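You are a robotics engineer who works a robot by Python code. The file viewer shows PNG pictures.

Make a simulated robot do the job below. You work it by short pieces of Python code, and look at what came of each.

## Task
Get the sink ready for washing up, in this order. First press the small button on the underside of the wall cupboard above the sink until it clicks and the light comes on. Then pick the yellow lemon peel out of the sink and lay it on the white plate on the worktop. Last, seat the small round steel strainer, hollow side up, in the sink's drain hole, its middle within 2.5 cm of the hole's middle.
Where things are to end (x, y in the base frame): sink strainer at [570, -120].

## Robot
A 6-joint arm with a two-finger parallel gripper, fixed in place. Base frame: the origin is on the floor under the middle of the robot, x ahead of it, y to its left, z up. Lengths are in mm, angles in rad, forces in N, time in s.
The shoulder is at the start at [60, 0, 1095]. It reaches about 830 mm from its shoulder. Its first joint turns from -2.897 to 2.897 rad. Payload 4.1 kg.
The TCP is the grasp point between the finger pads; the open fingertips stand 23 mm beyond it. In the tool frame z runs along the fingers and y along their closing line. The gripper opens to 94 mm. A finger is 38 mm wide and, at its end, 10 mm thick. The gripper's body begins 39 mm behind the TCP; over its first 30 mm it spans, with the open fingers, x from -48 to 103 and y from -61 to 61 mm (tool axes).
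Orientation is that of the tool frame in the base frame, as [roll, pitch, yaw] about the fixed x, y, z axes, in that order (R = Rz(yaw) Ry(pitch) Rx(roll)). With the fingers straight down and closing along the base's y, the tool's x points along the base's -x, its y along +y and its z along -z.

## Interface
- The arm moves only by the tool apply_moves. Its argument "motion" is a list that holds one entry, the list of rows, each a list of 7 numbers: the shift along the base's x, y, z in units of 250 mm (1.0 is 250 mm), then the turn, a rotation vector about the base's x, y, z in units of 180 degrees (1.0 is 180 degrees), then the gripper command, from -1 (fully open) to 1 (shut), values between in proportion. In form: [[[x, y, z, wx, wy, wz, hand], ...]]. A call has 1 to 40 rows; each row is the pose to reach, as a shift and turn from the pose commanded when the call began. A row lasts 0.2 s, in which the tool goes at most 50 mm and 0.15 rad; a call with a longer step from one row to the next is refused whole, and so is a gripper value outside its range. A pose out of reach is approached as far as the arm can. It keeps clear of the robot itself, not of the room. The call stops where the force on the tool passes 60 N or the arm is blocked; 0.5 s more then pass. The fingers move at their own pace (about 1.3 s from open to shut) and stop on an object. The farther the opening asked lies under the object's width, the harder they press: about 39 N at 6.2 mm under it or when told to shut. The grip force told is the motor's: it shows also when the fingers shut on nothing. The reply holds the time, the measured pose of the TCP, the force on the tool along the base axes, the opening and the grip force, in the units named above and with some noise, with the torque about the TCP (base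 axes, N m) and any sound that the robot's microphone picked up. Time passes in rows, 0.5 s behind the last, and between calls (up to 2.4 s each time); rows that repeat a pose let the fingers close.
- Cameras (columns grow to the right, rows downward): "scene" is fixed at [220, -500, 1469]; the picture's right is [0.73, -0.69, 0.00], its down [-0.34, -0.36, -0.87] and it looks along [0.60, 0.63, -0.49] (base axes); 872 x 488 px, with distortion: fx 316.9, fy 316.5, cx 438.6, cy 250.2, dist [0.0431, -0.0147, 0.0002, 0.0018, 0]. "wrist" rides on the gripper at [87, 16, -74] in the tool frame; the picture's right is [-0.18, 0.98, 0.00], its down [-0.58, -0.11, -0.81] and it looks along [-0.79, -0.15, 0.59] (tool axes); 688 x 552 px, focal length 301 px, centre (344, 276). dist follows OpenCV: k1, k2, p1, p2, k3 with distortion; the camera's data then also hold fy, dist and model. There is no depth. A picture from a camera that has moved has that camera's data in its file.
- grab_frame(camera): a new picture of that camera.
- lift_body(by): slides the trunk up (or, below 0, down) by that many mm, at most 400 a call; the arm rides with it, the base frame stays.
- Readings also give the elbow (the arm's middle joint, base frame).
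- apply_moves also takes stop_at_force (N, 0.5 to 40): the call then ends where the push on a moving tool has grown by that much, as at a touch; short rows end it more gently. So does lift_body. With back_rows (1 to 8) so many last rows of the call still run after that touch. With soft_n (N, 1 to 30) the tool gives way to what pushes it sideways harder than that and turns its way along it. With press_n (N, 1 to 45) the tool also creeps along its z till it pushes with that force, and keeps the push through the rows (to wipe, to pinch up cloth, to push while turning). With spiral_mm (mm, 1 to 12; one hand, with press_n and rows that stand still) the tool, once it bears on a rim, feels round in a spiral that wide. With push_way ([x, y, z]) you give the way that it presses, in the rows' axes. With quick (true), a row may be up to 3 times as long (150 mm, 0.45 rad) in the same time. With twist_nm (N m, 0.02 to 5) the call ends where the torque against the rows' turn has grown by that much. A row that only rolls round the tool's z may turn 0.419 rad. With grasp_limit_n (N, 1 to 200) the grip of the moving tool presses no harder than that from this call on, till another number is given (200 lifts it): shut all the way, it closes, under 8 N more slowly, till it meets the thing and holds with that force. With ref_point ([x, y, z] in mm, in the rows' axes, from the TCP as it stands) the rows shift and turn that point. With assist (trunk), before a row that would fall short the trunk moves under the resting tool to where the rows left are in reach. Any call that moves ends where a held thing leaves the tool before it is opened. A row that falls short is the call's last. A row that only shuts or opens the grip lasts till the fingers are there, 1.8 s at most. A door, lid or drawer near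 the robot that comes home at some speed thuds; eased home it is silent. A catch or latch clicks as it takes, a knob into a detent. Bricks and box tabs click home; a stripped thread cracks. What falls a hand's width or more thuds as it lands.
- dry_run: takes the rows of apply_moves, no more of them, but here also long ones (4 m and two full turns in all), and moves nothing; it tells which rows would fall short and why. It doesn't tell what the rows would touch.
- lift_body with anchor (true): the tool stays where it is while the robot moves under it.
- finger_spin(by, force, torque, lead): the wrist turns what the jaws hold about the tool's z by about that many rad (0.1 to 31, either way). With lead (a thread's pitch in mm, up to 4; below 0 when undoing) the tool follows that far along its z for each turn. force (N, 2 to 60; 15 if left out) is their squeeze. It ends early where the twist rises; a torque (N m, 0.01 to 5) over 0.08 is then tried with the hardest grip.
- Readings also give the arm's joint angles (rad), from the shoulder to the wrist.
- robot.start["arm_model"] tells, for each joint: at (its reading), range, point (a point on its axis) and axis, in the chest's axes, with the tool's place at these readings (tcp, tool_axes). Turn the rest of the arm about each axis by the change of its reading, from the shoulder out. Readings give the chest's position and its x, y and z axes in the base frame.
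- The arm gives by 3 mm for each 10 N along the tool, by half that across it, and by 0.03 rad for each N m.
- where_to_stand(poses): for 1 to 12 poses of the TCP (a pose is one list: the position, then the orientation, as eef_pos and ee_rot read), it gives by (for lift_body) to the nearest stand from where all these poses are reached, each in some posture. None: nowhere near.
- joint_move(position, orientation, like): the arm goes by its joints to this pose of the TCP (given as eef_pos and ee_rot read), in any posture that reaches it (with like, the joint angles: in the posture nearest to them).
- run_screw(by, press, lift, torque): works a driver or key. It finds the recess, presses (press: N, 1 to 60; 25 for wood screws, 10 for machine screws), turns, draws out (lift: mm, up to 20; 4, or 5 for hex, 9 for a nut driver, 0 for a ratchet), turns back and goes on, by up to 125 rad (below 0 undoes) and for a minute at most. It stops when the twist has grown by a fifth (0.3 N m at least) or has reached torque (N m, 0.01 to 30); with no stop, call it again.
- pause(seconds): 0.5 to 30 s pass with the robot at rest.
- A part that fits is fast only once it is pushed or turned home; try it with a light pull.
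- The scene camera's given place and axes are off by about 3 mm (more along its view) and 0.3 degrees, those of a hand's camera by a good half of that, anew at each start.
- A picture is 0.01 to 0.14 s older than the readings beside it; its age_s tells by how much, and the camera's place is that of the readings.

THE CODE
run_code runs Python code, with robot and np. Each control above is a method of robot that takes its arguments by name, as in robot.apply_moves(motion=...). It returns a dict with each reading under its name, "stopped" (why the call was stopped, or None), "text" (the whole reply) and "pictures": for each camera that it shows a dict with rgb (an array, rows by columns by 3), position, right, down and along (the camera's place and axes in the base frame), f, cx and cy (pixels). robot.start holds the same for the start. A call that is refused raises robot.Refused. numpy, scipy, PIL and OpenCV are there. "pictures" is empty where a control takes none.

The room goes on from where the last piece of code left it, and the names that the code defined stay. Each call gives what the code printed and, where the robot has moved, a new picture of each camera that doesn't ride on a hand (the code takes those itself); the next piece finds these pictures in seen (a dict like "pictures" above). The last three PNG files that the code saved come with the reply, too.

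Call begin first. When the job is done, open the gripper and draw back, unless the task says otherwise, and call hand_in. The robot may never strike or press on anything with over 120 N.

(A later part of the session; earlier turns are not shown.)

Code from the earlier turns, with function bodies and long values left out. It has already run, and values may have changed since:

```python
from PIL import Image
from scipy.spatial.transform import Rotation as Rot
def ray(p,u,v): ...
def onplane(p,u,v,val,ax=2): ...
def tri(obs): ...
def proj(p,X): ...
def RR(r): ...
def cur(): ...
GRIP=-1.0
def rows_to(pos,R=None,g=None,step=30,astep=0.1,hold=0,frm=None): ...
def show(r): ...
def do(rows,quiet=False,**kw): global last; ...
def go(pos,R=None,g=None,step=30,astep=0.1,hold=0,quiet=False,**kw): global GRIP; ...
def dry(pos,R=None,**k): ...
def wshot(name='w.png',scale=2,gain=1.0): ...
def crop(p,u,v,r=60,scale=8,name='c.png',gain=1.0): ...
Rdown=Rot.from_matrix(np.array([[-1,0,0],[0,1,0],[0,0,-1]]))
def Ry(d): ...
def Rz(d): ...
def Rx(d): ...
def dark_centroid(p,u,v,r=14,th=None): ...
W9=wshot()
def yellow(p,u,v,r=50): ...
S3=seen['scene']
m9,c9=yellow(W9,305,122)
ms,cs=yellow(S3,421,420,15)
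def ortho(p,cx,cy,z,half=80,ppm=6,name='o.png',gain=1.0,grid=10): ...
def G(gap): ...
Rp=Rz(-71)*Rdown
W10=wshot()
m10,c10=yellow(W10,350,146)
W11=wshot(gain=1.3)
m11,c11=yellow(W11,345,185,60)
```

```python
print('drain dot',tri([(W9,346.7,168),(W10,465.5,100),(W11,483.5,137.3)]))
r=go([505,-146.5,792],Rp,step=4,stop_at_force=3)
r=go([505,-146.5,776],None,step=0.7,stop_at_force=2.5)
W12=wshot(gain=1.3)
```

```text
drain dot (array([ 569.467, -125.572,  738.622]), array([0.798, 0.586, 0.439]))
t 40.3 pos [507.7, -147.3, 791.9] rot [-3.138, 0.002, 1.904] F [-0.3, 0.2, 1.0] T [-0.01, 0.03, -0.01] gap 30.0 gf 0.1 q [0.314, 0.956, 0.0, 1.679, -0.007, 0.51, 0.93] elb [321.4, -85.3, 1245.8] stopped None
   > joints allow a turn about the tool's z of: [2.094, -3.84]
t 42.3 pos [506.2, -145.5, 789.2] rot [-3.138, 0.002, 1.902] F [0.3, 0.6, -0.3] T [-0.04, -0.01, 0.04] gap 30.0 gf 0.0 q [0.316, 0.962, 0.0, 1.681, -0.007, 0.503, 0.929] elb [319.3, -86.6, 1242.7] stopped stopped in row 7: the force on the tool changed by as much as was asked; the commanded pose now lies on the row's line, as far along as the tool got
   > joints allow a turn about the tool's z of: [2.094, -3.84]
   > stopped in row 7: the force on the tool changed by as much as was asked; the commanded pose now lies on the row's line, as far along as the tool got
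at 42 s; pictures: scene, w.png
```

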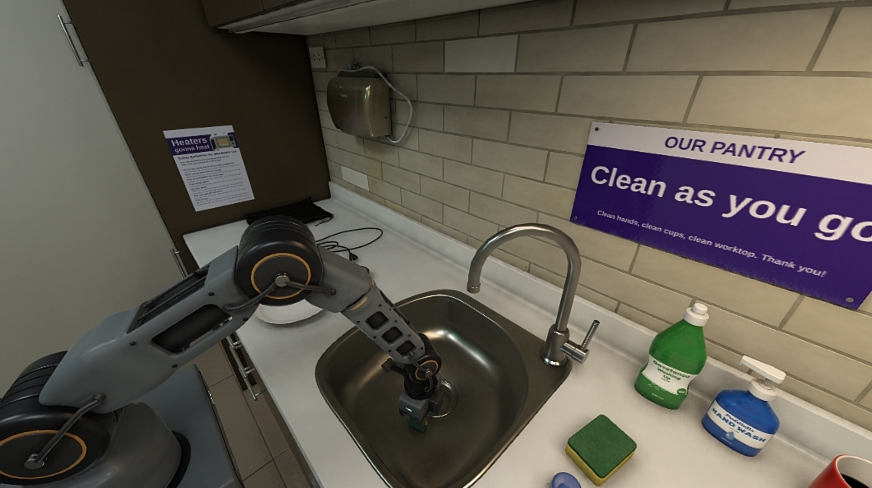

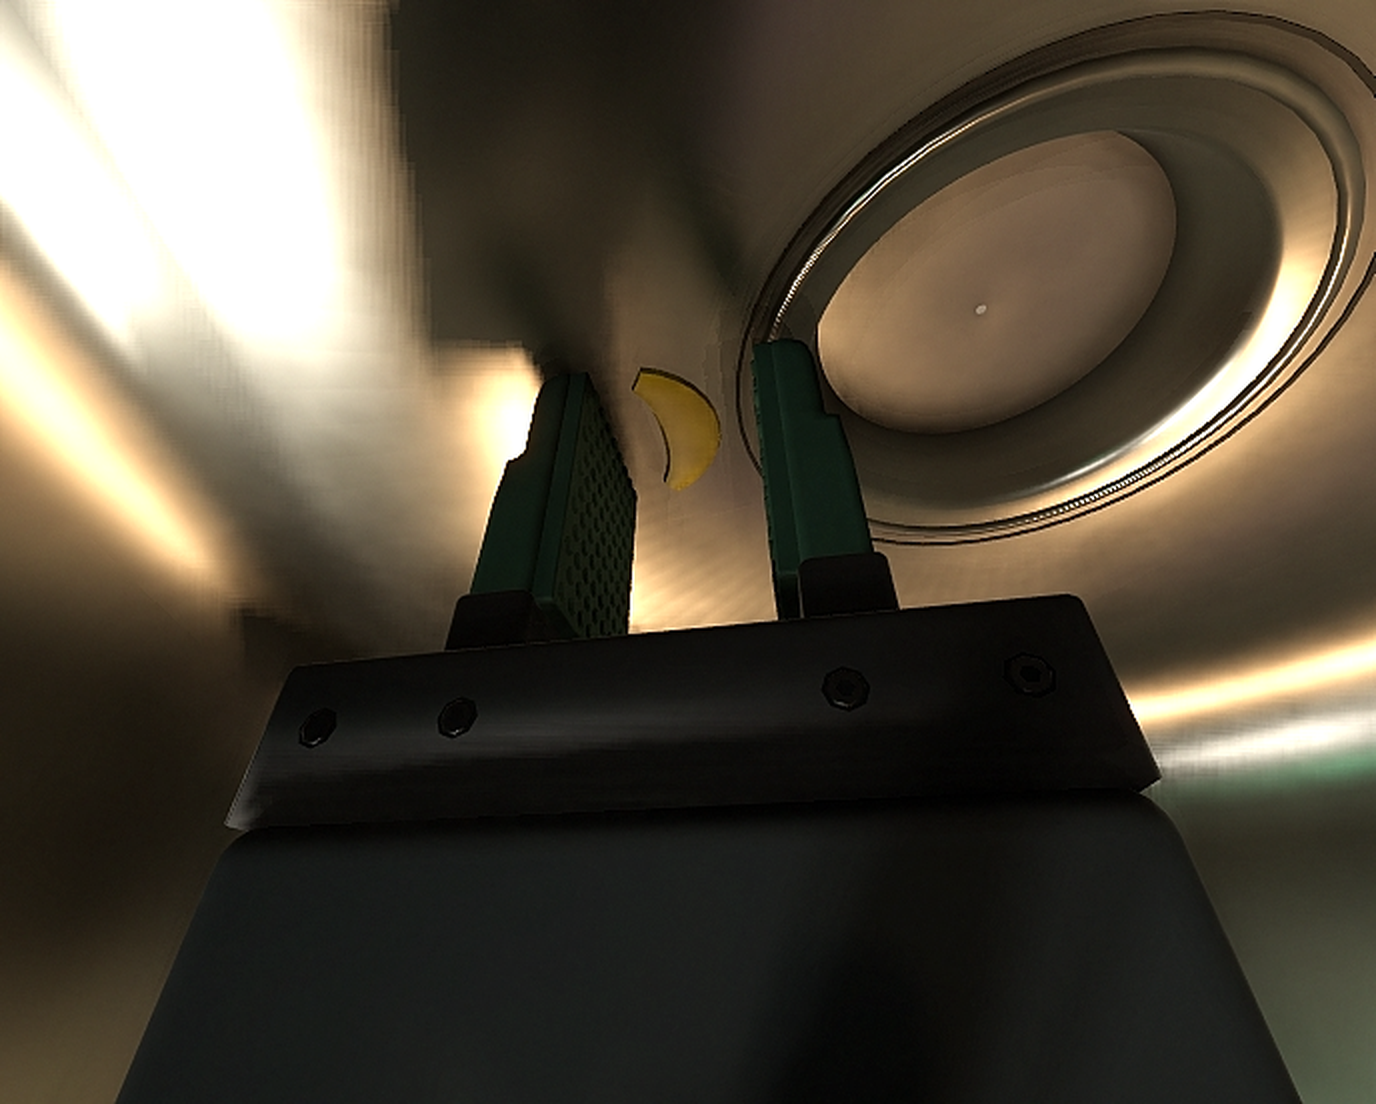

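```python
from scipy.optimize import least_squares
from scipy.ndimage import map_coordinates, gaussian_filter
def ringscore(p,c,z,rad,n=180):
    th=np.linspace(0,2*np.pi,n,endpoint=False)
    g=gaussian_filter(np.log(p['rgb'].astype(float).mean(2)+5),0.6)
    out=[]
    for dr in (-1.3,0,1.3):
        X=np.stack([c[0]+(rad+dr)*np.cos(th),c[1]+(rad+dr)*np.sin(th),np.full(n,z)],1)
        uv=proj(p,X); out.append(map_coordinates(g,[uv[:,1],uv[:,0]],order=1,mode='nearest'))
    return np.mean(np.clip(np.minimum(out[0],out[2])-out[1],-0.2,0.4))
ringpts={
 'W9':(W9,[(577,350),(812,345),(697,451),(690,251),(612,419),(780,419),(612,277),(775,274)]),
 'W10':(W10,[(743,265),(1213,85),(915,408),(790,372),(1100,330),(800,100),(1180,220)]),
 'W11':(W11,[(742,350),(1343,130),(920,505),(1200,400),(850,143),(1300,280),(1000,40)]),
 'W12':(W12,[(737,395),(930,545),(1200,11),(1200,462),(850,185),(1000,68)])}
def res(x):
    o=[]
    for p,l in ringpts.values():
        for u,v in l:
            X=onplane(p,u/2-.25,v/2-.25,x[2]);o.append(np.hypot(X[0]-x[0],X[1]-x[1])-x[3])
    return o
s=least_squares(res,[569,-125,760,55],loss='soft_l1');print(s.x,np.round(s.fun,1))
crop(W11,345,193,45,10,name='c1.png',gain=1.6);crop(W12,340,214,45,10,name='c2.png',gain=1.6)
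```

```text
[ 569.4   -125.198  764.023   55.32 ] [ 0.3 -0.7 -0.1 -0.3 -1.5 -0.5  1.1  0.5  0.4  0.3 -0.8 -0.3  2.2  0.4
 -0.1  0.4 -0.5 -0.6  1.2 -0.8 -0.6 -1.3  0.2 -0.3  1.1  2.3 -0.8  0.7]
at 42 s; pictures: c1.png, c2.png
```

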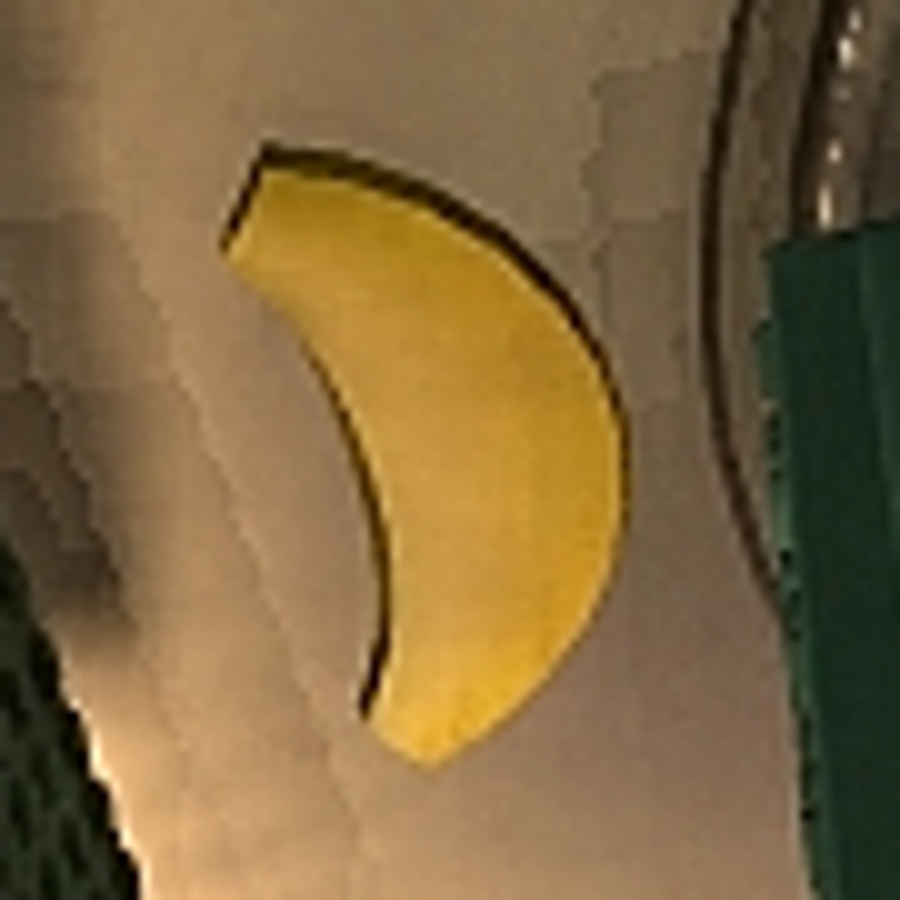

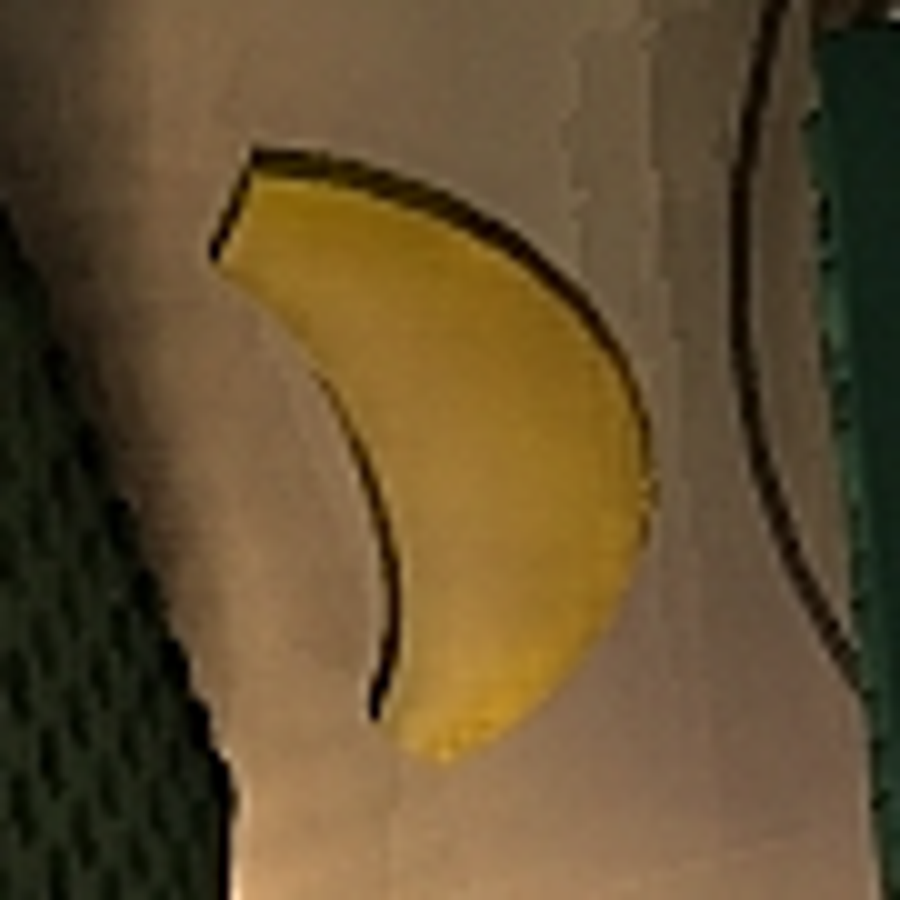

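```python
cs_={'A':[(320.4,106.7),(334.7,117.0),(326.1,164.3),(320.0,186.0)],'B':[(313.8,105.8),(331.5,125.0),(322.5,173.0),(316.5,194.7)],'C':[(286.4,123.8),(342.0,170.2),(336.7,219.5),(332.7,240.7)],'D':[(284.5,128.5),(347.5,174.5),(342.3,224.3),(339.0,245.0)]}
for k,l in cs_.items(): print(k,tri([(p,*uv) for p,uv in zip((W9,W10,W11,W12),l)]))
def rel(d,g=None,step=30,hold=0,**kw):
    p0,R0=cur(); return go(p0+np.array(d,float),None,g=g,step=step,hold=hold,**kw)
r=rel([0,0,1.5],g=G(20),hold=4)
r=rel([0,0,-8],step=0.4,stop_at_force=3.5)
r=robot.pause(seconds=0.6);last=r;show(r)
W13=wshot(gain=1.5)
```

```text
A (array([ 495.074, -131.914,  767.621]), array([0.895, 0.525, 0.191, 0.195]))
B (array([ 493.982, -136.791,  766.728]), array([0.821, 0.633, 0.159, 0.043]))
C (array([ 503.194, -161.975,  766.976]), array([0.387, 0.473, 0.187, 0.265]))
D (array([ 506.606, -164.768,  766.755]), array([0.4  , 0.357, 0.298, 0.195]))
t 43.3 pos [506.7, -146.1, 790.1] rot [-3.138, 0.002, 1.902] F [0.9, 0.1, 0.6] T [0.03, 0.05, 0.01] gap 20.4 gf 0.1 q [0.316, 0.958, 0.0, 1.682, -0.007, 0.504, 0.929] elb [324.0, -88.4, 1246.2] stopped None
   > mean force: [0.09, -0.14, 0.04]
   > joints allow a turn about the tool's z of: [2.094, -3.84]
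t 45.8 pos [507.2, -145.7, 787.6] rot [-3.136, 0.0, 1.902] F [0.4, 0.2, 0.8] T [0.01, 0.01, -0.02] gap 20.4 gf 0.1 q [0.316, 0.965, 0.0, 1.674, -0.005, 0.506, 0.929] elb [324.0, -84.8, 1242.5] stopped stopped in row 10: the force on the tool changed by as much as was asked; the commanded pose now lies on the row's line, as far along as the tool got
   > joints allow a turn about the tool's z of: [2.094, -3.84]
   > stopped in row 10: the force on the tool changed by as much as was asked; the commanded pose now lies on the row's line, as far along as the tool got
t 46.4 pos [507.2, -145.8, 787.6] rot [-3.138, 0.0, 1.902] F [-0.6, 0.5, 0.9] T [0.01, -0.01, -0.02] gap 20.4 gf 0.0 q [0.316, 0.965, 0.0, 1.674, -0.007, 0.504, 0.929] elb [324.0, -84.8, 1242.5] stopped None
   > mean force: [0.35, 0.08, 0.3]
at 46 s; pictures: scene, w.png
```

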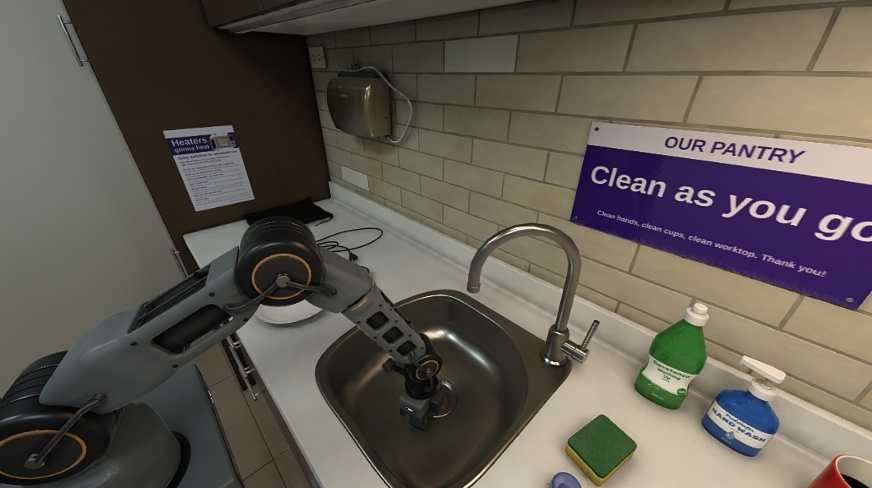

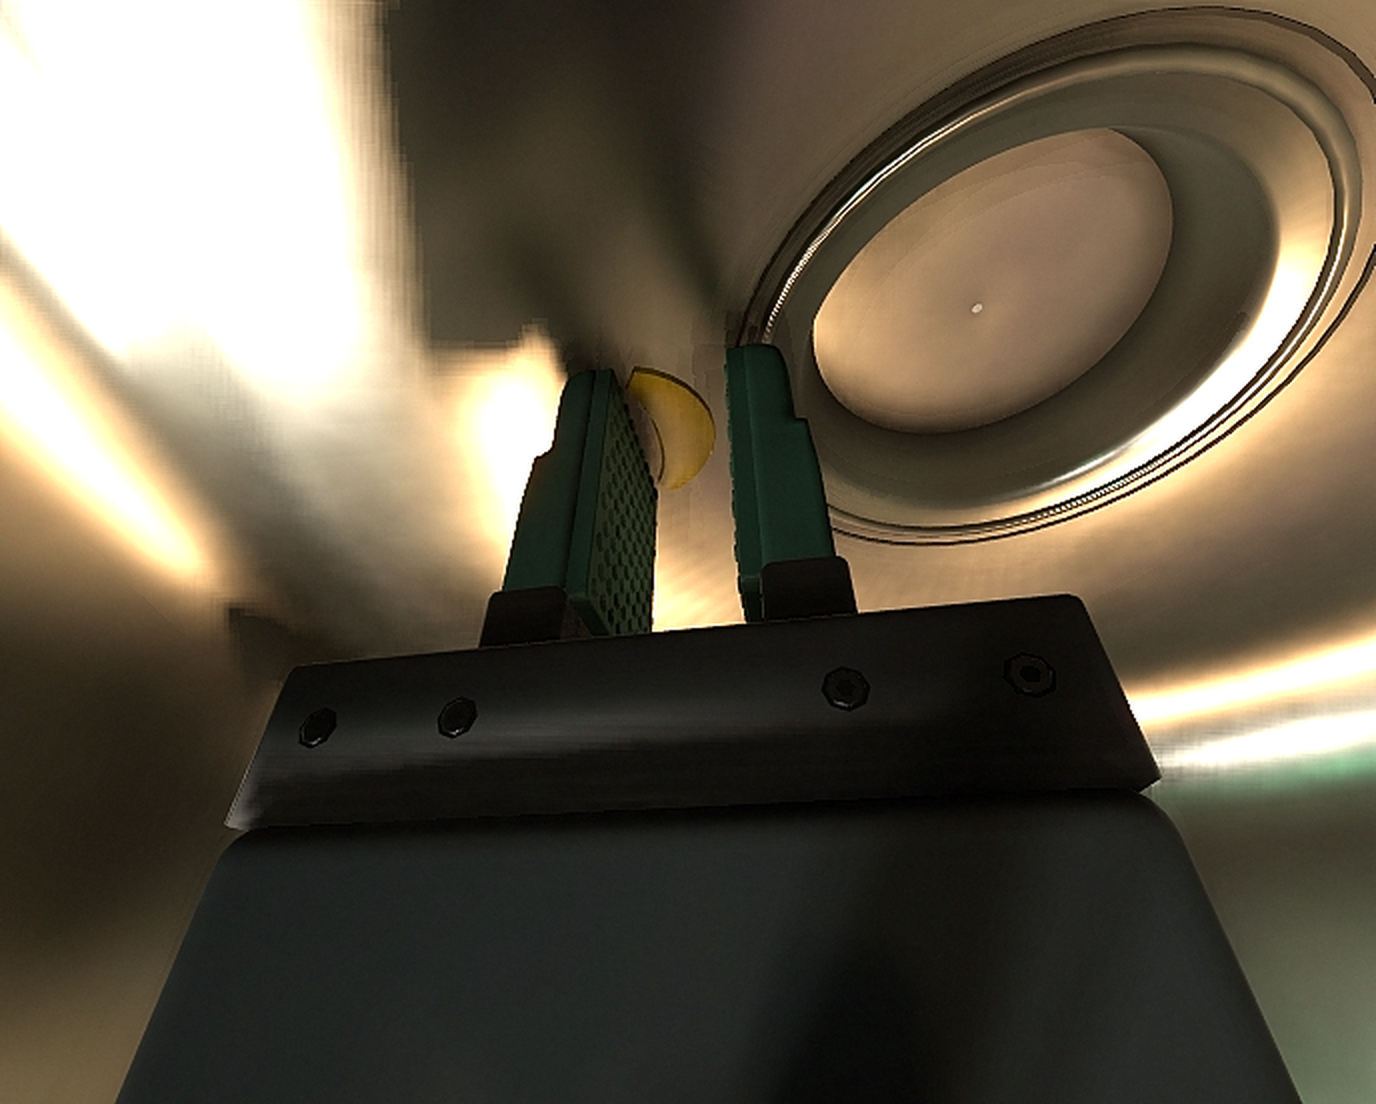

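```python
def ymask(p,u,v,r=45):
    a=p['rgb'].astype(float); s=(a[...,0]+a[...,1])/2; y=(s-a[...,2])/(s+8)
    return y
wdir=np.array([0.947,0.322,0]);ldir=np.array([-0.322,0.947,0]);C0=np.array([504.5,-146.5,0])
ss,ll=np.mgrid[-14:14:0.25,-24:24:0.25]
def patch(p,z0,a,b=0):
    X=C0+ss[...,None]*wdir+ll[...,None]*ldir;X[...,2]=z0+a*ss+b*ll
    uv=proj(p,X.reshape(-1,3)); y=map_coordinates(YM[id(p)],[uv[:,1],uv[:,0]],order=1).reshape(ss.shape)
    return np.clip((y-0.45)/0.2,0,1)
views=[W9,W10,W11,W12];YM={id(p):ymask(p,0,0) for p in views}
from scipy.optimize import minimize
def cost(x):
    P_=[patch(p,x[0],x[1]) for p in views]
    from scipy.ndimage import shift
    P_[0]=shift(P_[0],(x[2]*4,x[3]*4),order=1)
    m=np.mean(P_,0);return sum(((q-m)**2).sum() for q in P_)
for a in (0.1,0,-0.1,-0.2,-0.3,-0.4):
    s=minimize(lambda x:cost([x[0],a,x[1],x[2]]),[765,0.3,0.3],method='Nelder-Mead',options=dict(xatol=.05,fatol=.5,initial_simplex=[[765,0,0],[767,0,0],[765,1,0],[765,0,1]]));print(a,s.x,s.fun)
Image.fromarray((np.vstack([patch(p,765.5,-0.15) for p in views])*255).astype(np.uint8)).resize((384,896)).save('m.png')
```

```text
0.1 [765.205  -0.869   0.827] 922.1135045958024
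0 [765.044  -1.131   0.643] 1028.664868221848
-0.1 [765.234  -1.139   0.639] 1234.4151407808185
-0.2 [765.52   -0.623   0.856] 1490.2601889502707
-0.3 [765.44   -0.628   0.89 ] 1745.7762171845152
-0.4 [766.391  -0.127   1.349] 2033.7206794225872
at 46 s; pictures: m.png
```

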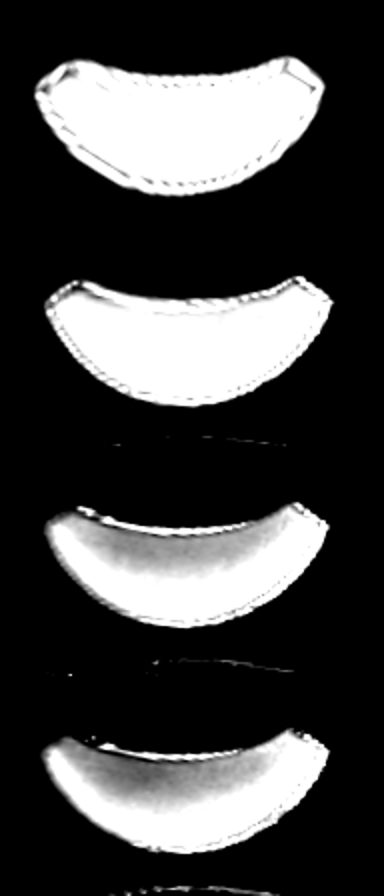

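```python
def tip(): 
    p0,R0=cur();return p0+R0.apply([0,0,23])
def gotip(t,R,**kw): return go(np.array(t,float)-R.apply([0,0,23]),R,**kw)
print('tip0',tip())
Rp5=Rot.from_rotvec(np.radians(5)*ldir)*Rp
r=rel([0,0,3],g=G(24),hold=2,quiet=True)
r=gotip(tip()-1.3*wdir,Rp5,astep=0.03,hold=2);print(tip())
r=rel([0,0,-9],step=0.4,stop_at_force=3.5);print('tip',tip())
W14=wshot(gain=1.5)
```

```text
tip0 [ 507.122 -145.827  764.6  ]
t 48.1 pos [507.0, -146.4, 791.1] rot [-3.059, -0.001, 1.902] F [-0.8, 0.4, -0.5] T [0.01, 0.02, 0.0] gap 24.2 gf 0.1 q [0.298, 0.981, 0.0, 1.627, -0.084, 0.606, 1.011] elb [326.3, -85.0, 1241.0] stopped None
   > mean force: [-0.51, -0.05, 0.22]
   > joints allow a turn about the tool's z of: [1.92, -4.014]
[ 505.198 -146.995  768.178]
t 51.3 pos [507.0, -145.9, 785.8] rot [-3.059, -0.001, 1.902] F [-0.4, 0.1, 0.8] T [-0.02, 0.0, -0.02] gap 23.8 gf 0.0 q [0.298, 0.991, 0.0, 1.621, -0.084, 0.599, 1.011] elb [329.0, -81.7, 1237.1] stopped stopped in row 13: the force on the tool changed by as much as was asked; the commanded pose now lies on the row's line, as far along as the tool got
   > joints allow a turn about the tool's z of: [1.92, -4.014]
   > stopped in row 13: the force on the tool changed by as much as was asked; the commanded pose now lies on the row's line, as far along as the tool got
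tip [ 505.198 -146.495  762.878]
at 51 s; pictures: scene, w.png
```

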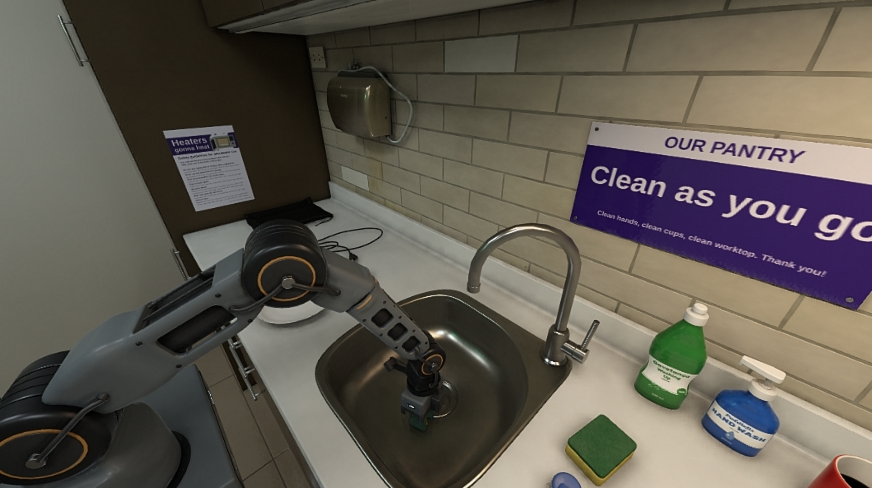

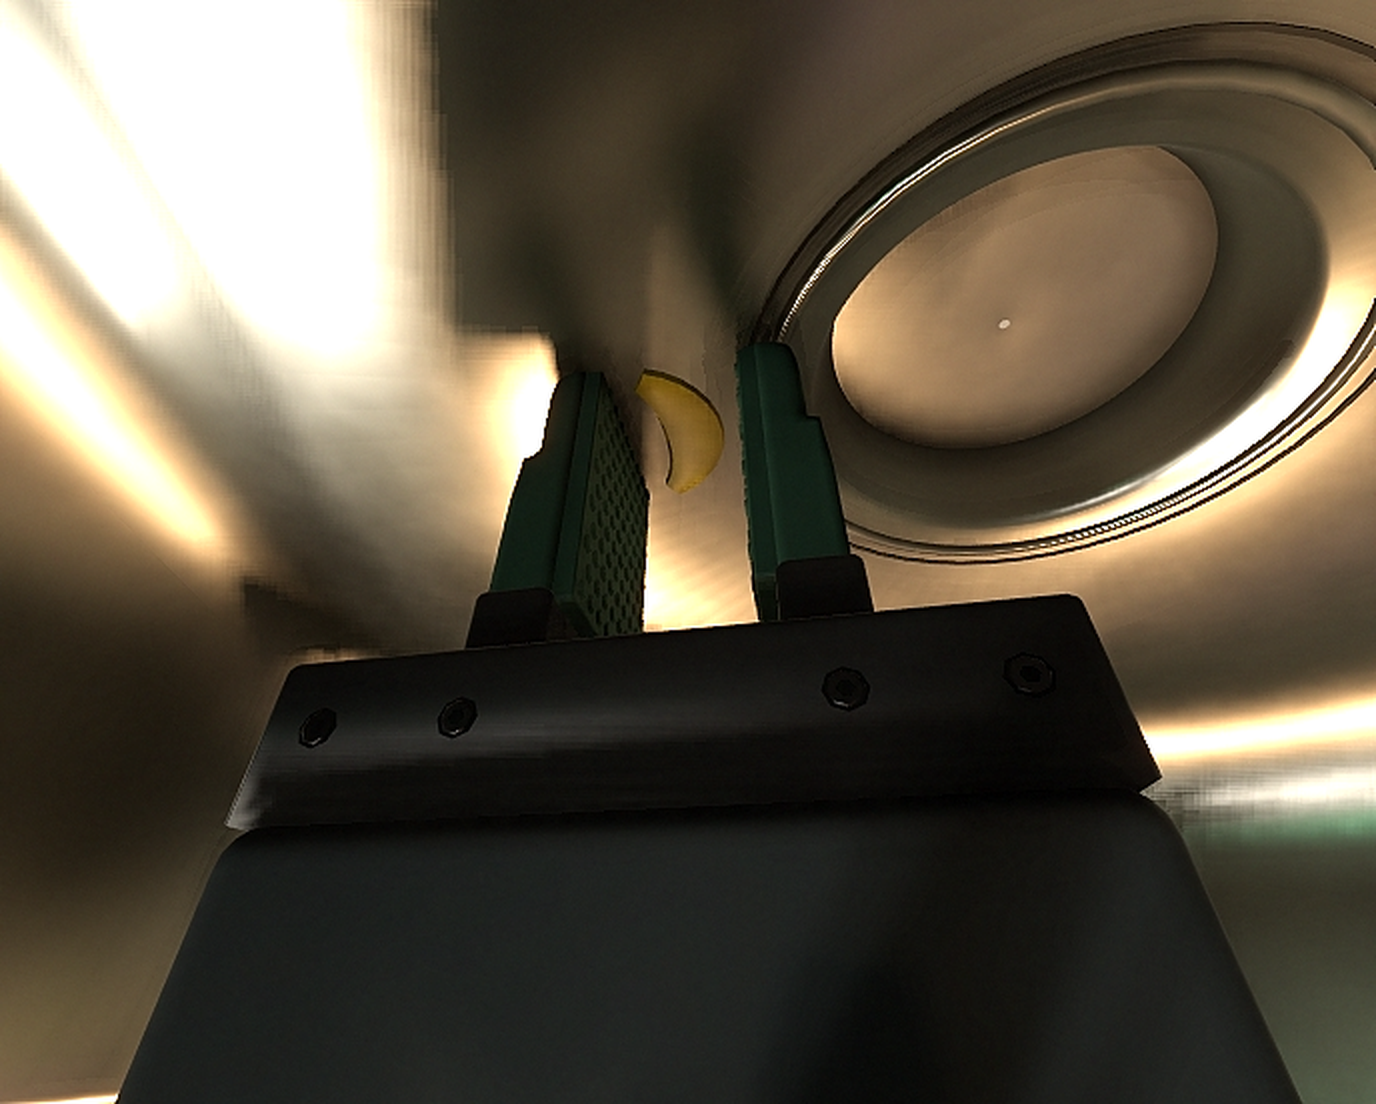

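```python
def FT(n=5):
    global last
    F=[];T=[]
    for i in range(n):
        r=robot.pause(seconds=0.5);last=r;F.append(r['contact_force']);T.append(r['torque'])
    return np.mean(F,0),np.mean(T,0)
r=do([[0,0,-0.7/250,0,0,0,GRIP],[0,0,-1.4/250,0,0,0,GRIP]]+[[0,0,-1.8/250,0,0,0,GRIP]]*3)
F,T=FT();Tt=T-np.cross(RR(last).apply([0,0,0.023]),F)
print(F,T,'about l',Tt@ldir,'arm mm',Tt@ldir/F[2]*1000,'about w',Tt@wdir/F[2]*1000,tip())
```

```text
t 52.3 pos [507.1, -145.9, 785.7] rot [-3.062, -0.001, 1.902] F [-1.5, -0.3, 5.6] T [0.04, -0.06, 0.02] gap 24.0 gf 0.1 q [0.298, 0.991, 0.0, 1.621, -0.082, 0.597, 1.009] elb [330.7, -84.8, 1232.5] stopped None
   > mean force: [-1.01, 0.12, 5.13]
   > joints allow a turn about the tool's z of: [1.92, -4.014]
[-1.18  0.34  5.02] [ 0.05  -0.048  0.016] about l -0.09384880627888688 arm mm -18.69498133045555 about w 3.130880744410569 [ 505.363 -146.473  762.773]
at 55 s; pictures: scene
```

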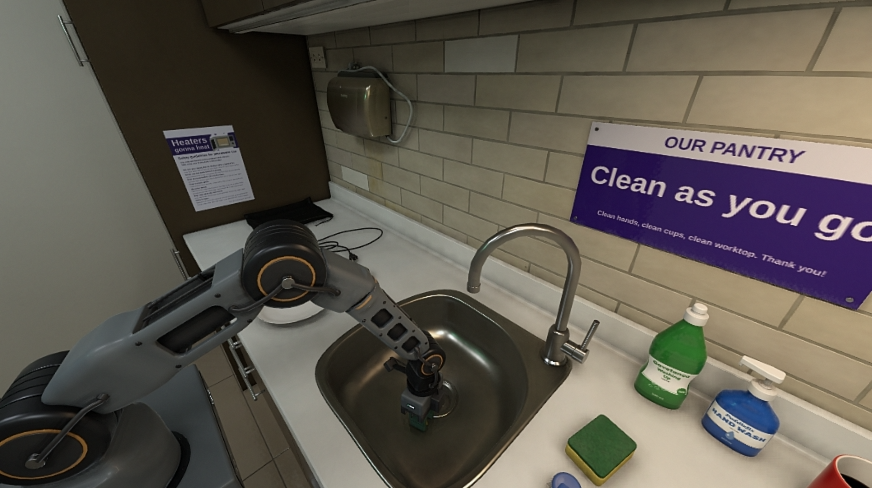

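```python
r=do([[0,0,0.6/250,0,0,0,GRIP]]*2,quiet=True)
GRIP=1.0
r=do([[0,0,0,0,0,0,1.0]]*8,grasp_limit_n=7)
W15=wshot(gain=1.5)
```

```text
t 58.9 pos [507.8, -146.7, 787.5] rot [-3.054, 0.003, 1.905] F [-1.4, -0.1, 3.9] T [0.02, -0.01, -0.03] gap 4.5 gf 8.6 q [0.295, 0.99, 0.0, 1.62, -0.098, 0.604, 1.026] elb [329.0, -81.3, 1236.2] stopped None
   > mean force: [0.07, -0.12, 3.78]
   > joints allow a turn about the tool's z of: [1.92, -4.014]
at 59 s; pictures: scene, w.png
```

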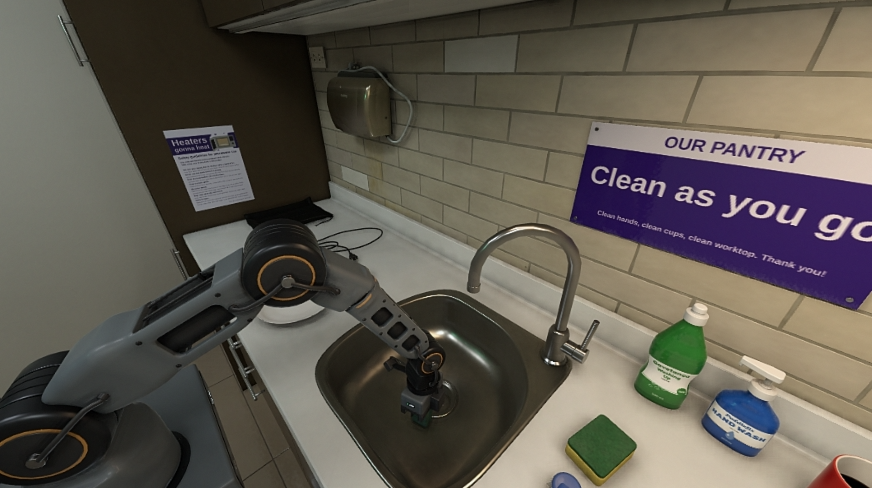

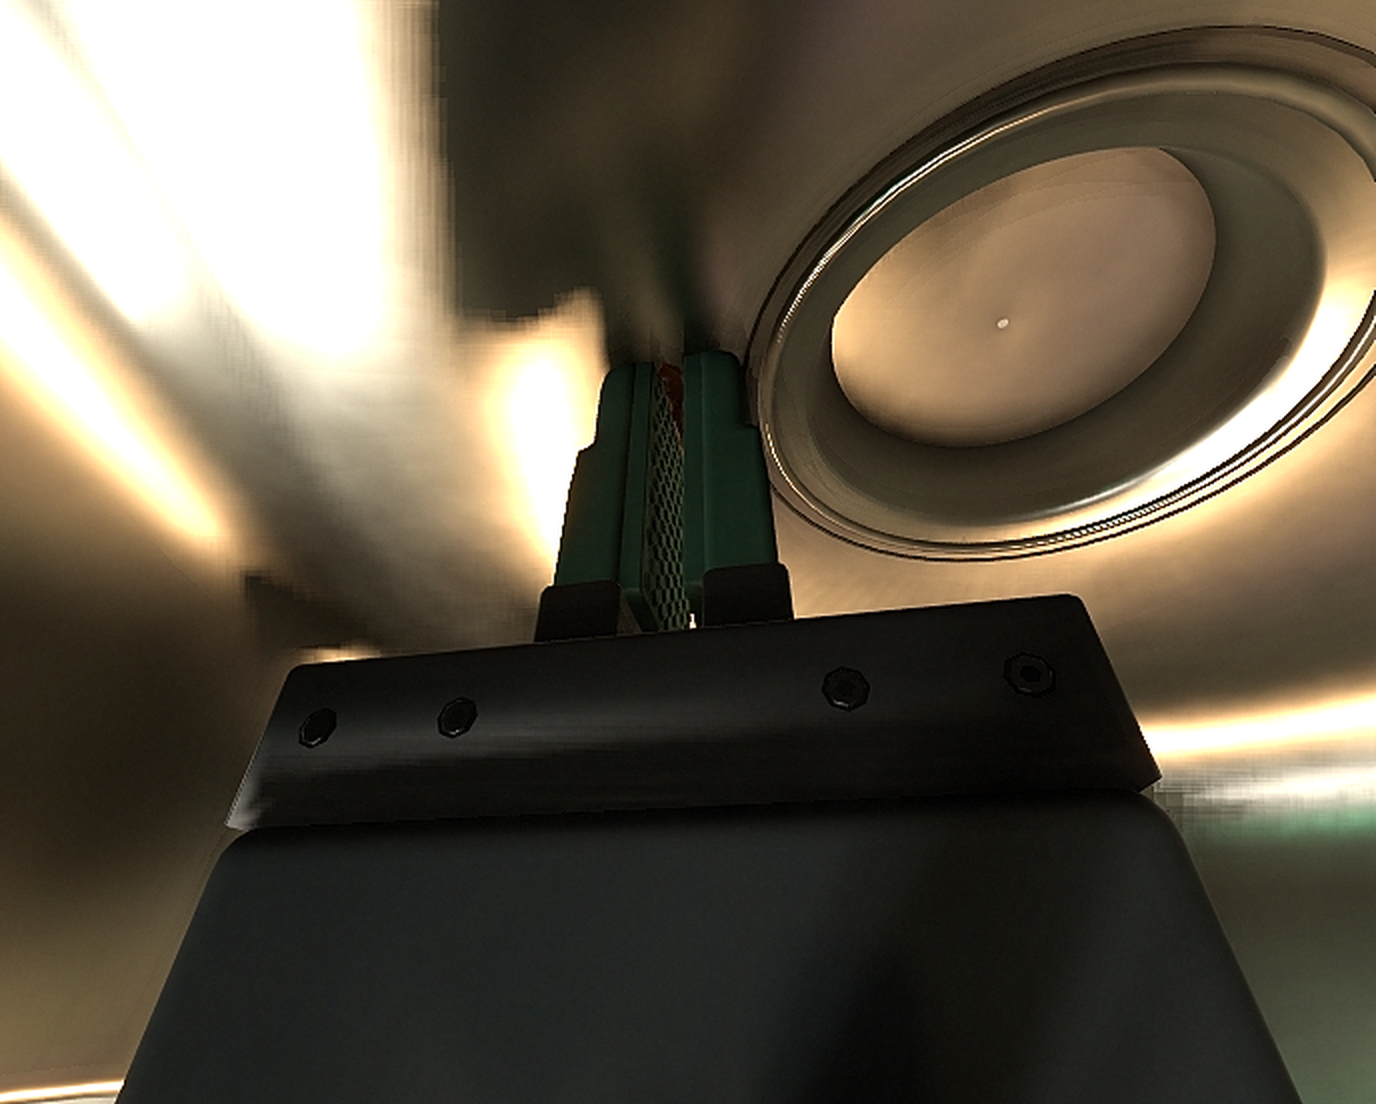

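```python
crop(W15,335,205,45,10,name='c1.png',gain=3)
r=rel([0,0,16],step=2.5,hold=2)
W16=wshot(gain=1.5)
crop(W16,335,205,45,10,name='c2.png',gain=3)
```

```text
t 63.6 pos [507.5, -145.5, 800.7] rot [-3.054, 0.005, 1.905] F [0.9, -0.2, -0.3] T [0.0, 0.02, -0.02] gap 3.8 gf 7.9 q [0.293, 0.953, 0.0, 1.641, -0.096, 0.62, 1.025] elb [324.1, -81.4, 1241.6] stopped None
   > mean force: [-0.2, 0.0, 0.37]
   > joints allow a turn about the tool's z of: [1.92, -4.014]
at 64 s; pictures: scene, c1.png, w.png, c2.png
```

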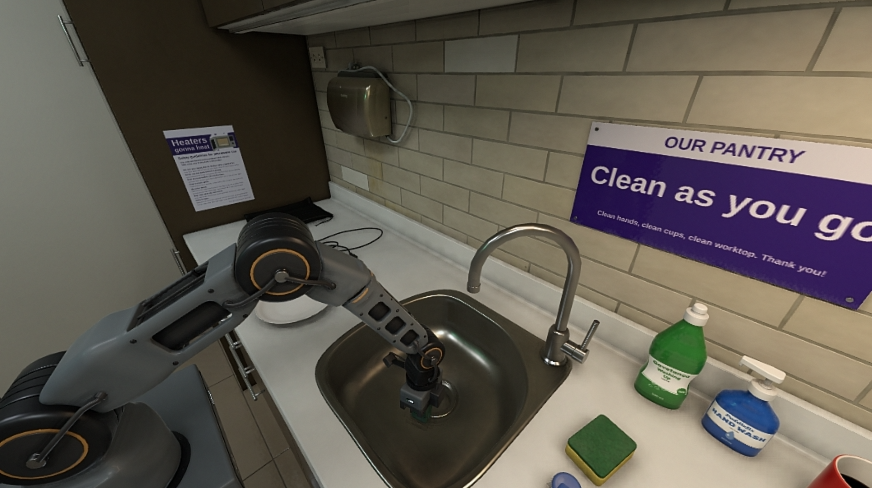

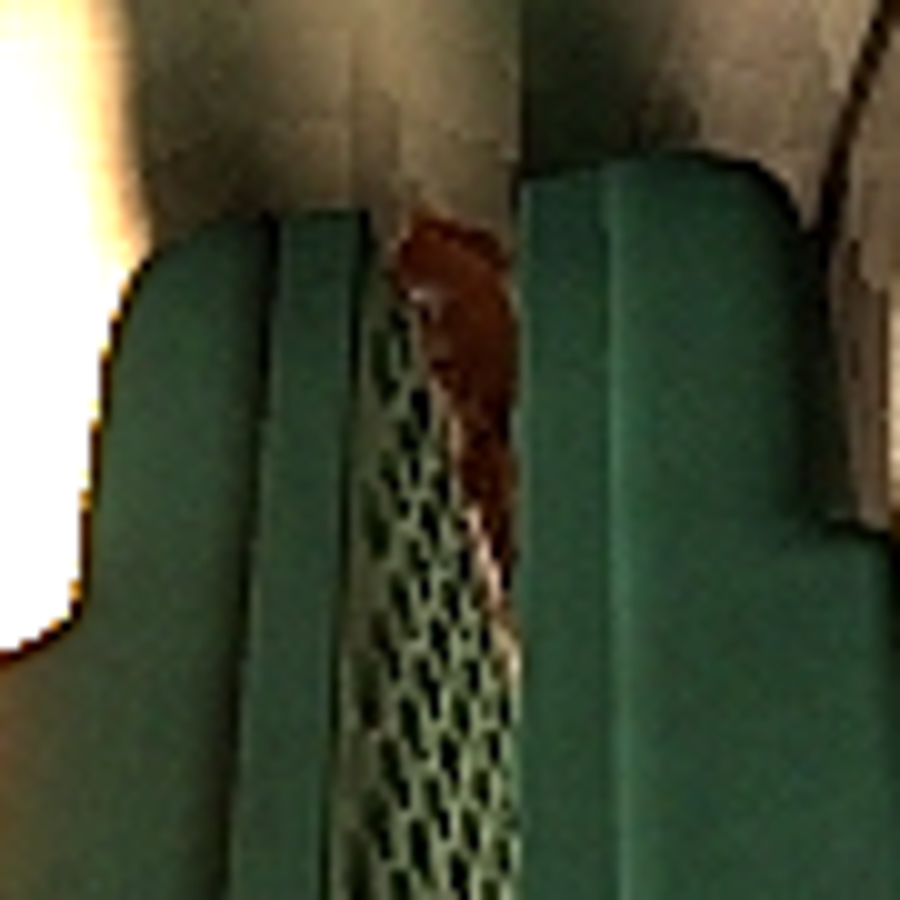

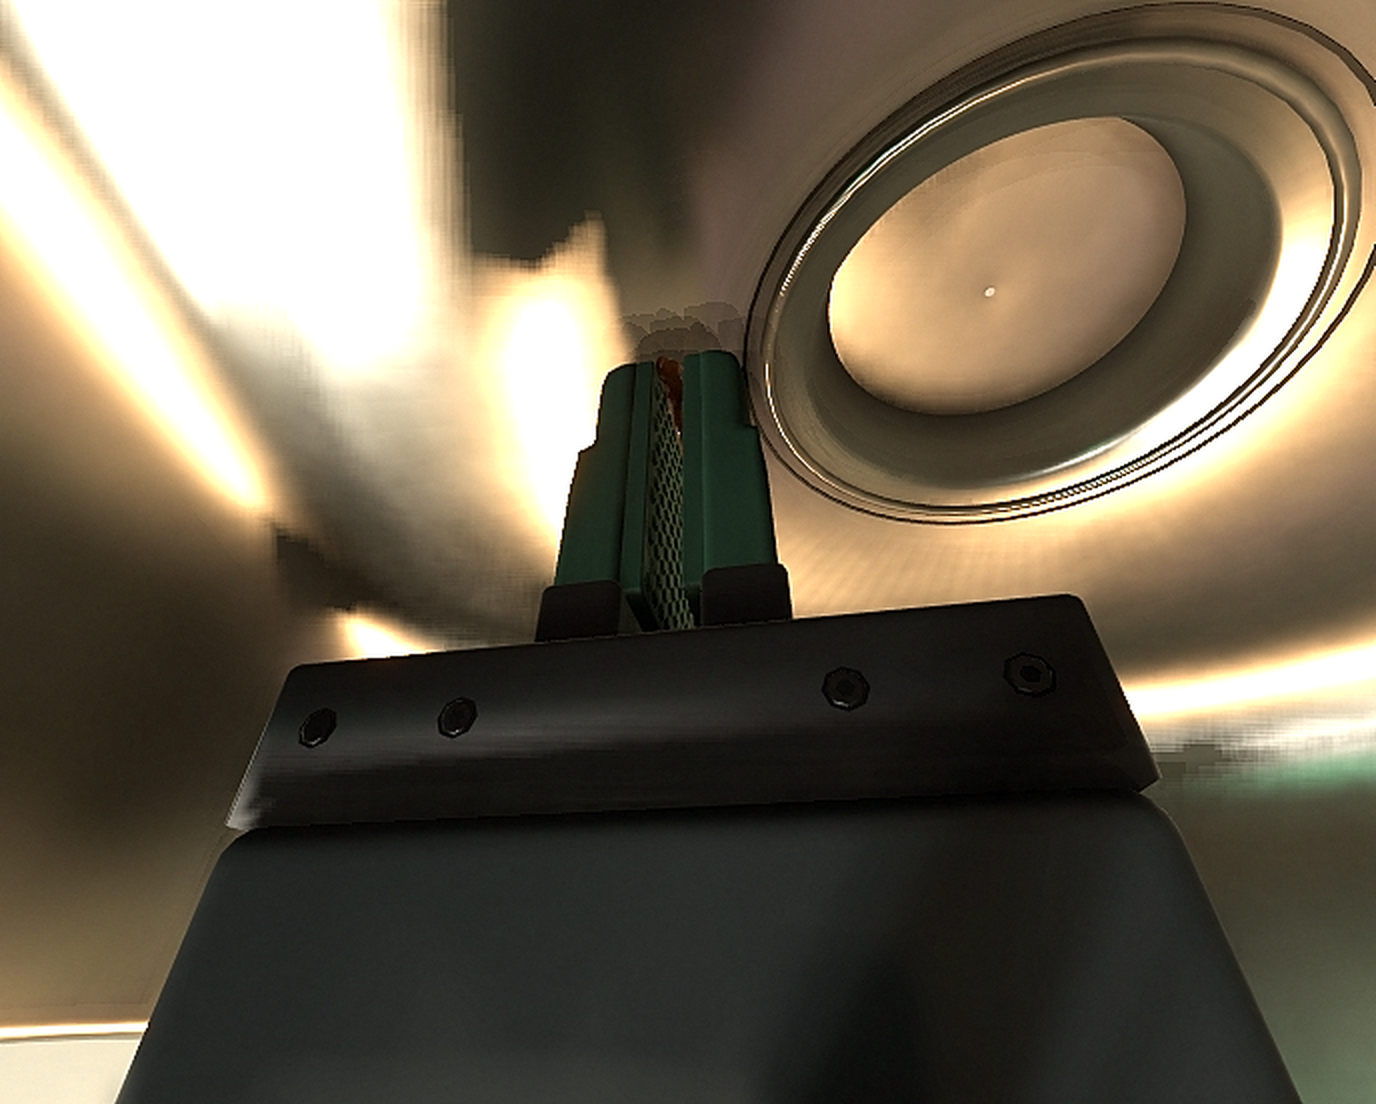

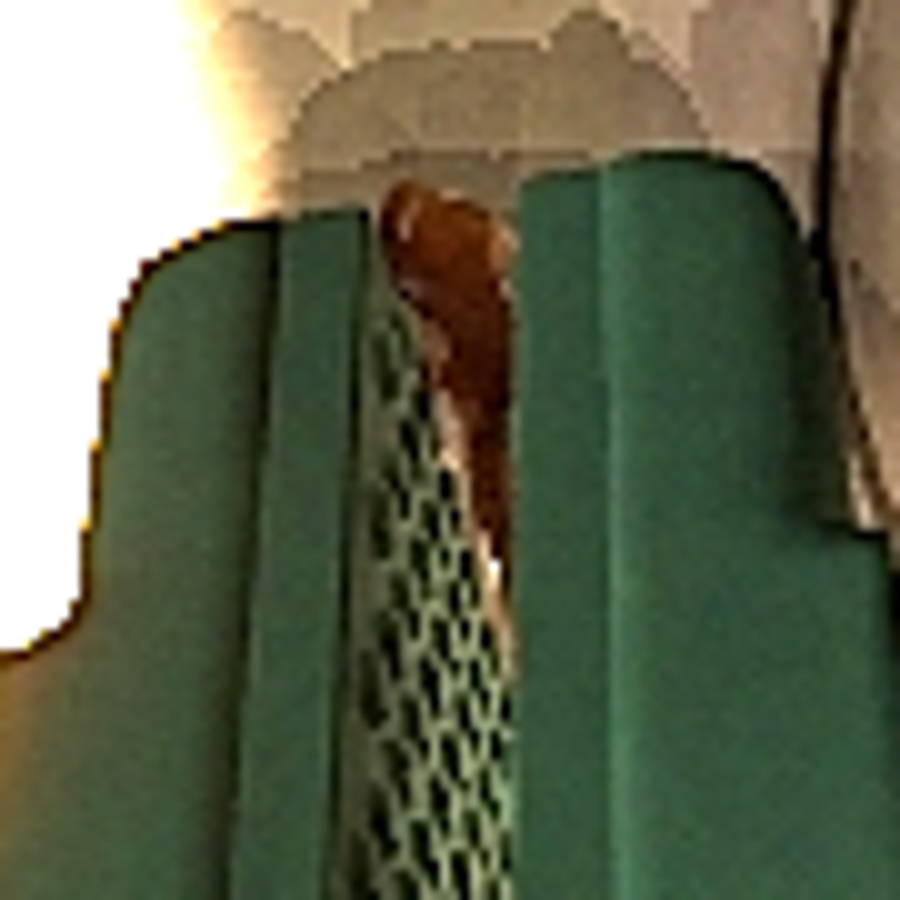

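```python
rim=[(255,310),(334,290),(295,279),(292,324),(270,288),(320,313)]
print([onplane(S3,*uv,918).round() for uv in rim])
r=go([480,-120,880],None,step=20)
Wt=wshot('w1.png',scale=1,gain=1.5)
if r['finger_gap']>2:
    r=go([460,-60,980],Rp,step=25)
    r=go([415,280,980],Rp,step=30,hold=2)
W17=wshot(gain=1.2)
```

```text
[array([322., 312., 918.]), array([514., 250., 918.]), array([455., 383., 918.]), array([371., 191., 918.]), array([385., 387., 918.]), array([439., 183., 918.])]
t 67.7 pos [477.2, -119.2, 878.2] rot [-3.055, 0.005, 1.905] F [-0.1, 0.7, -0.6] T [0.02, 0.0, -0.01] gap 3.8 gf 7.9 q [0.258, 0.691, 0.0, 1.85, -0.086, 0.672, 1.049] elb [274.7, -60.9, 1311.5] stopped None
   > joints allow a turn about the tool's z of: [1.92, -4.014]
t 69.8 pos [461.2, -62.3, 982.8] rot [-3.14, -0.003, 1.904] F [-0.3, -0.5, 0.3] T [0.02, -0.01, 0.02] gap 3.8 gf 8.1 q [0.155, 0.358, 0.0, 2.0, 0.002, 0.785, 1.08] elb [202.4, -22.4, 1372.1] stopped None
   > joints allow a turn about the tool's z of: [1.92, -4.014]
t 72.8 pos [415.5, 281.5, 979.8] rot [-3.14, -0.001, 1.904] F [-0.6, -1.5, 0.3] T [-0.02, 0.0, 0.0] gap 3.8 gf 7.2 q [-0.667, 0.489, 0.0, 1.813, 0.003, 0.841, 1.901] elb [198.1, 109.1, 1354.5] stopped None
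   > mean force: [0.04, 0.59, 0.3]
   > joints allow a turn about the tool's z of: [1.047, -4.887]
at 73 s; pictures: scene, w1.png, w.png
```

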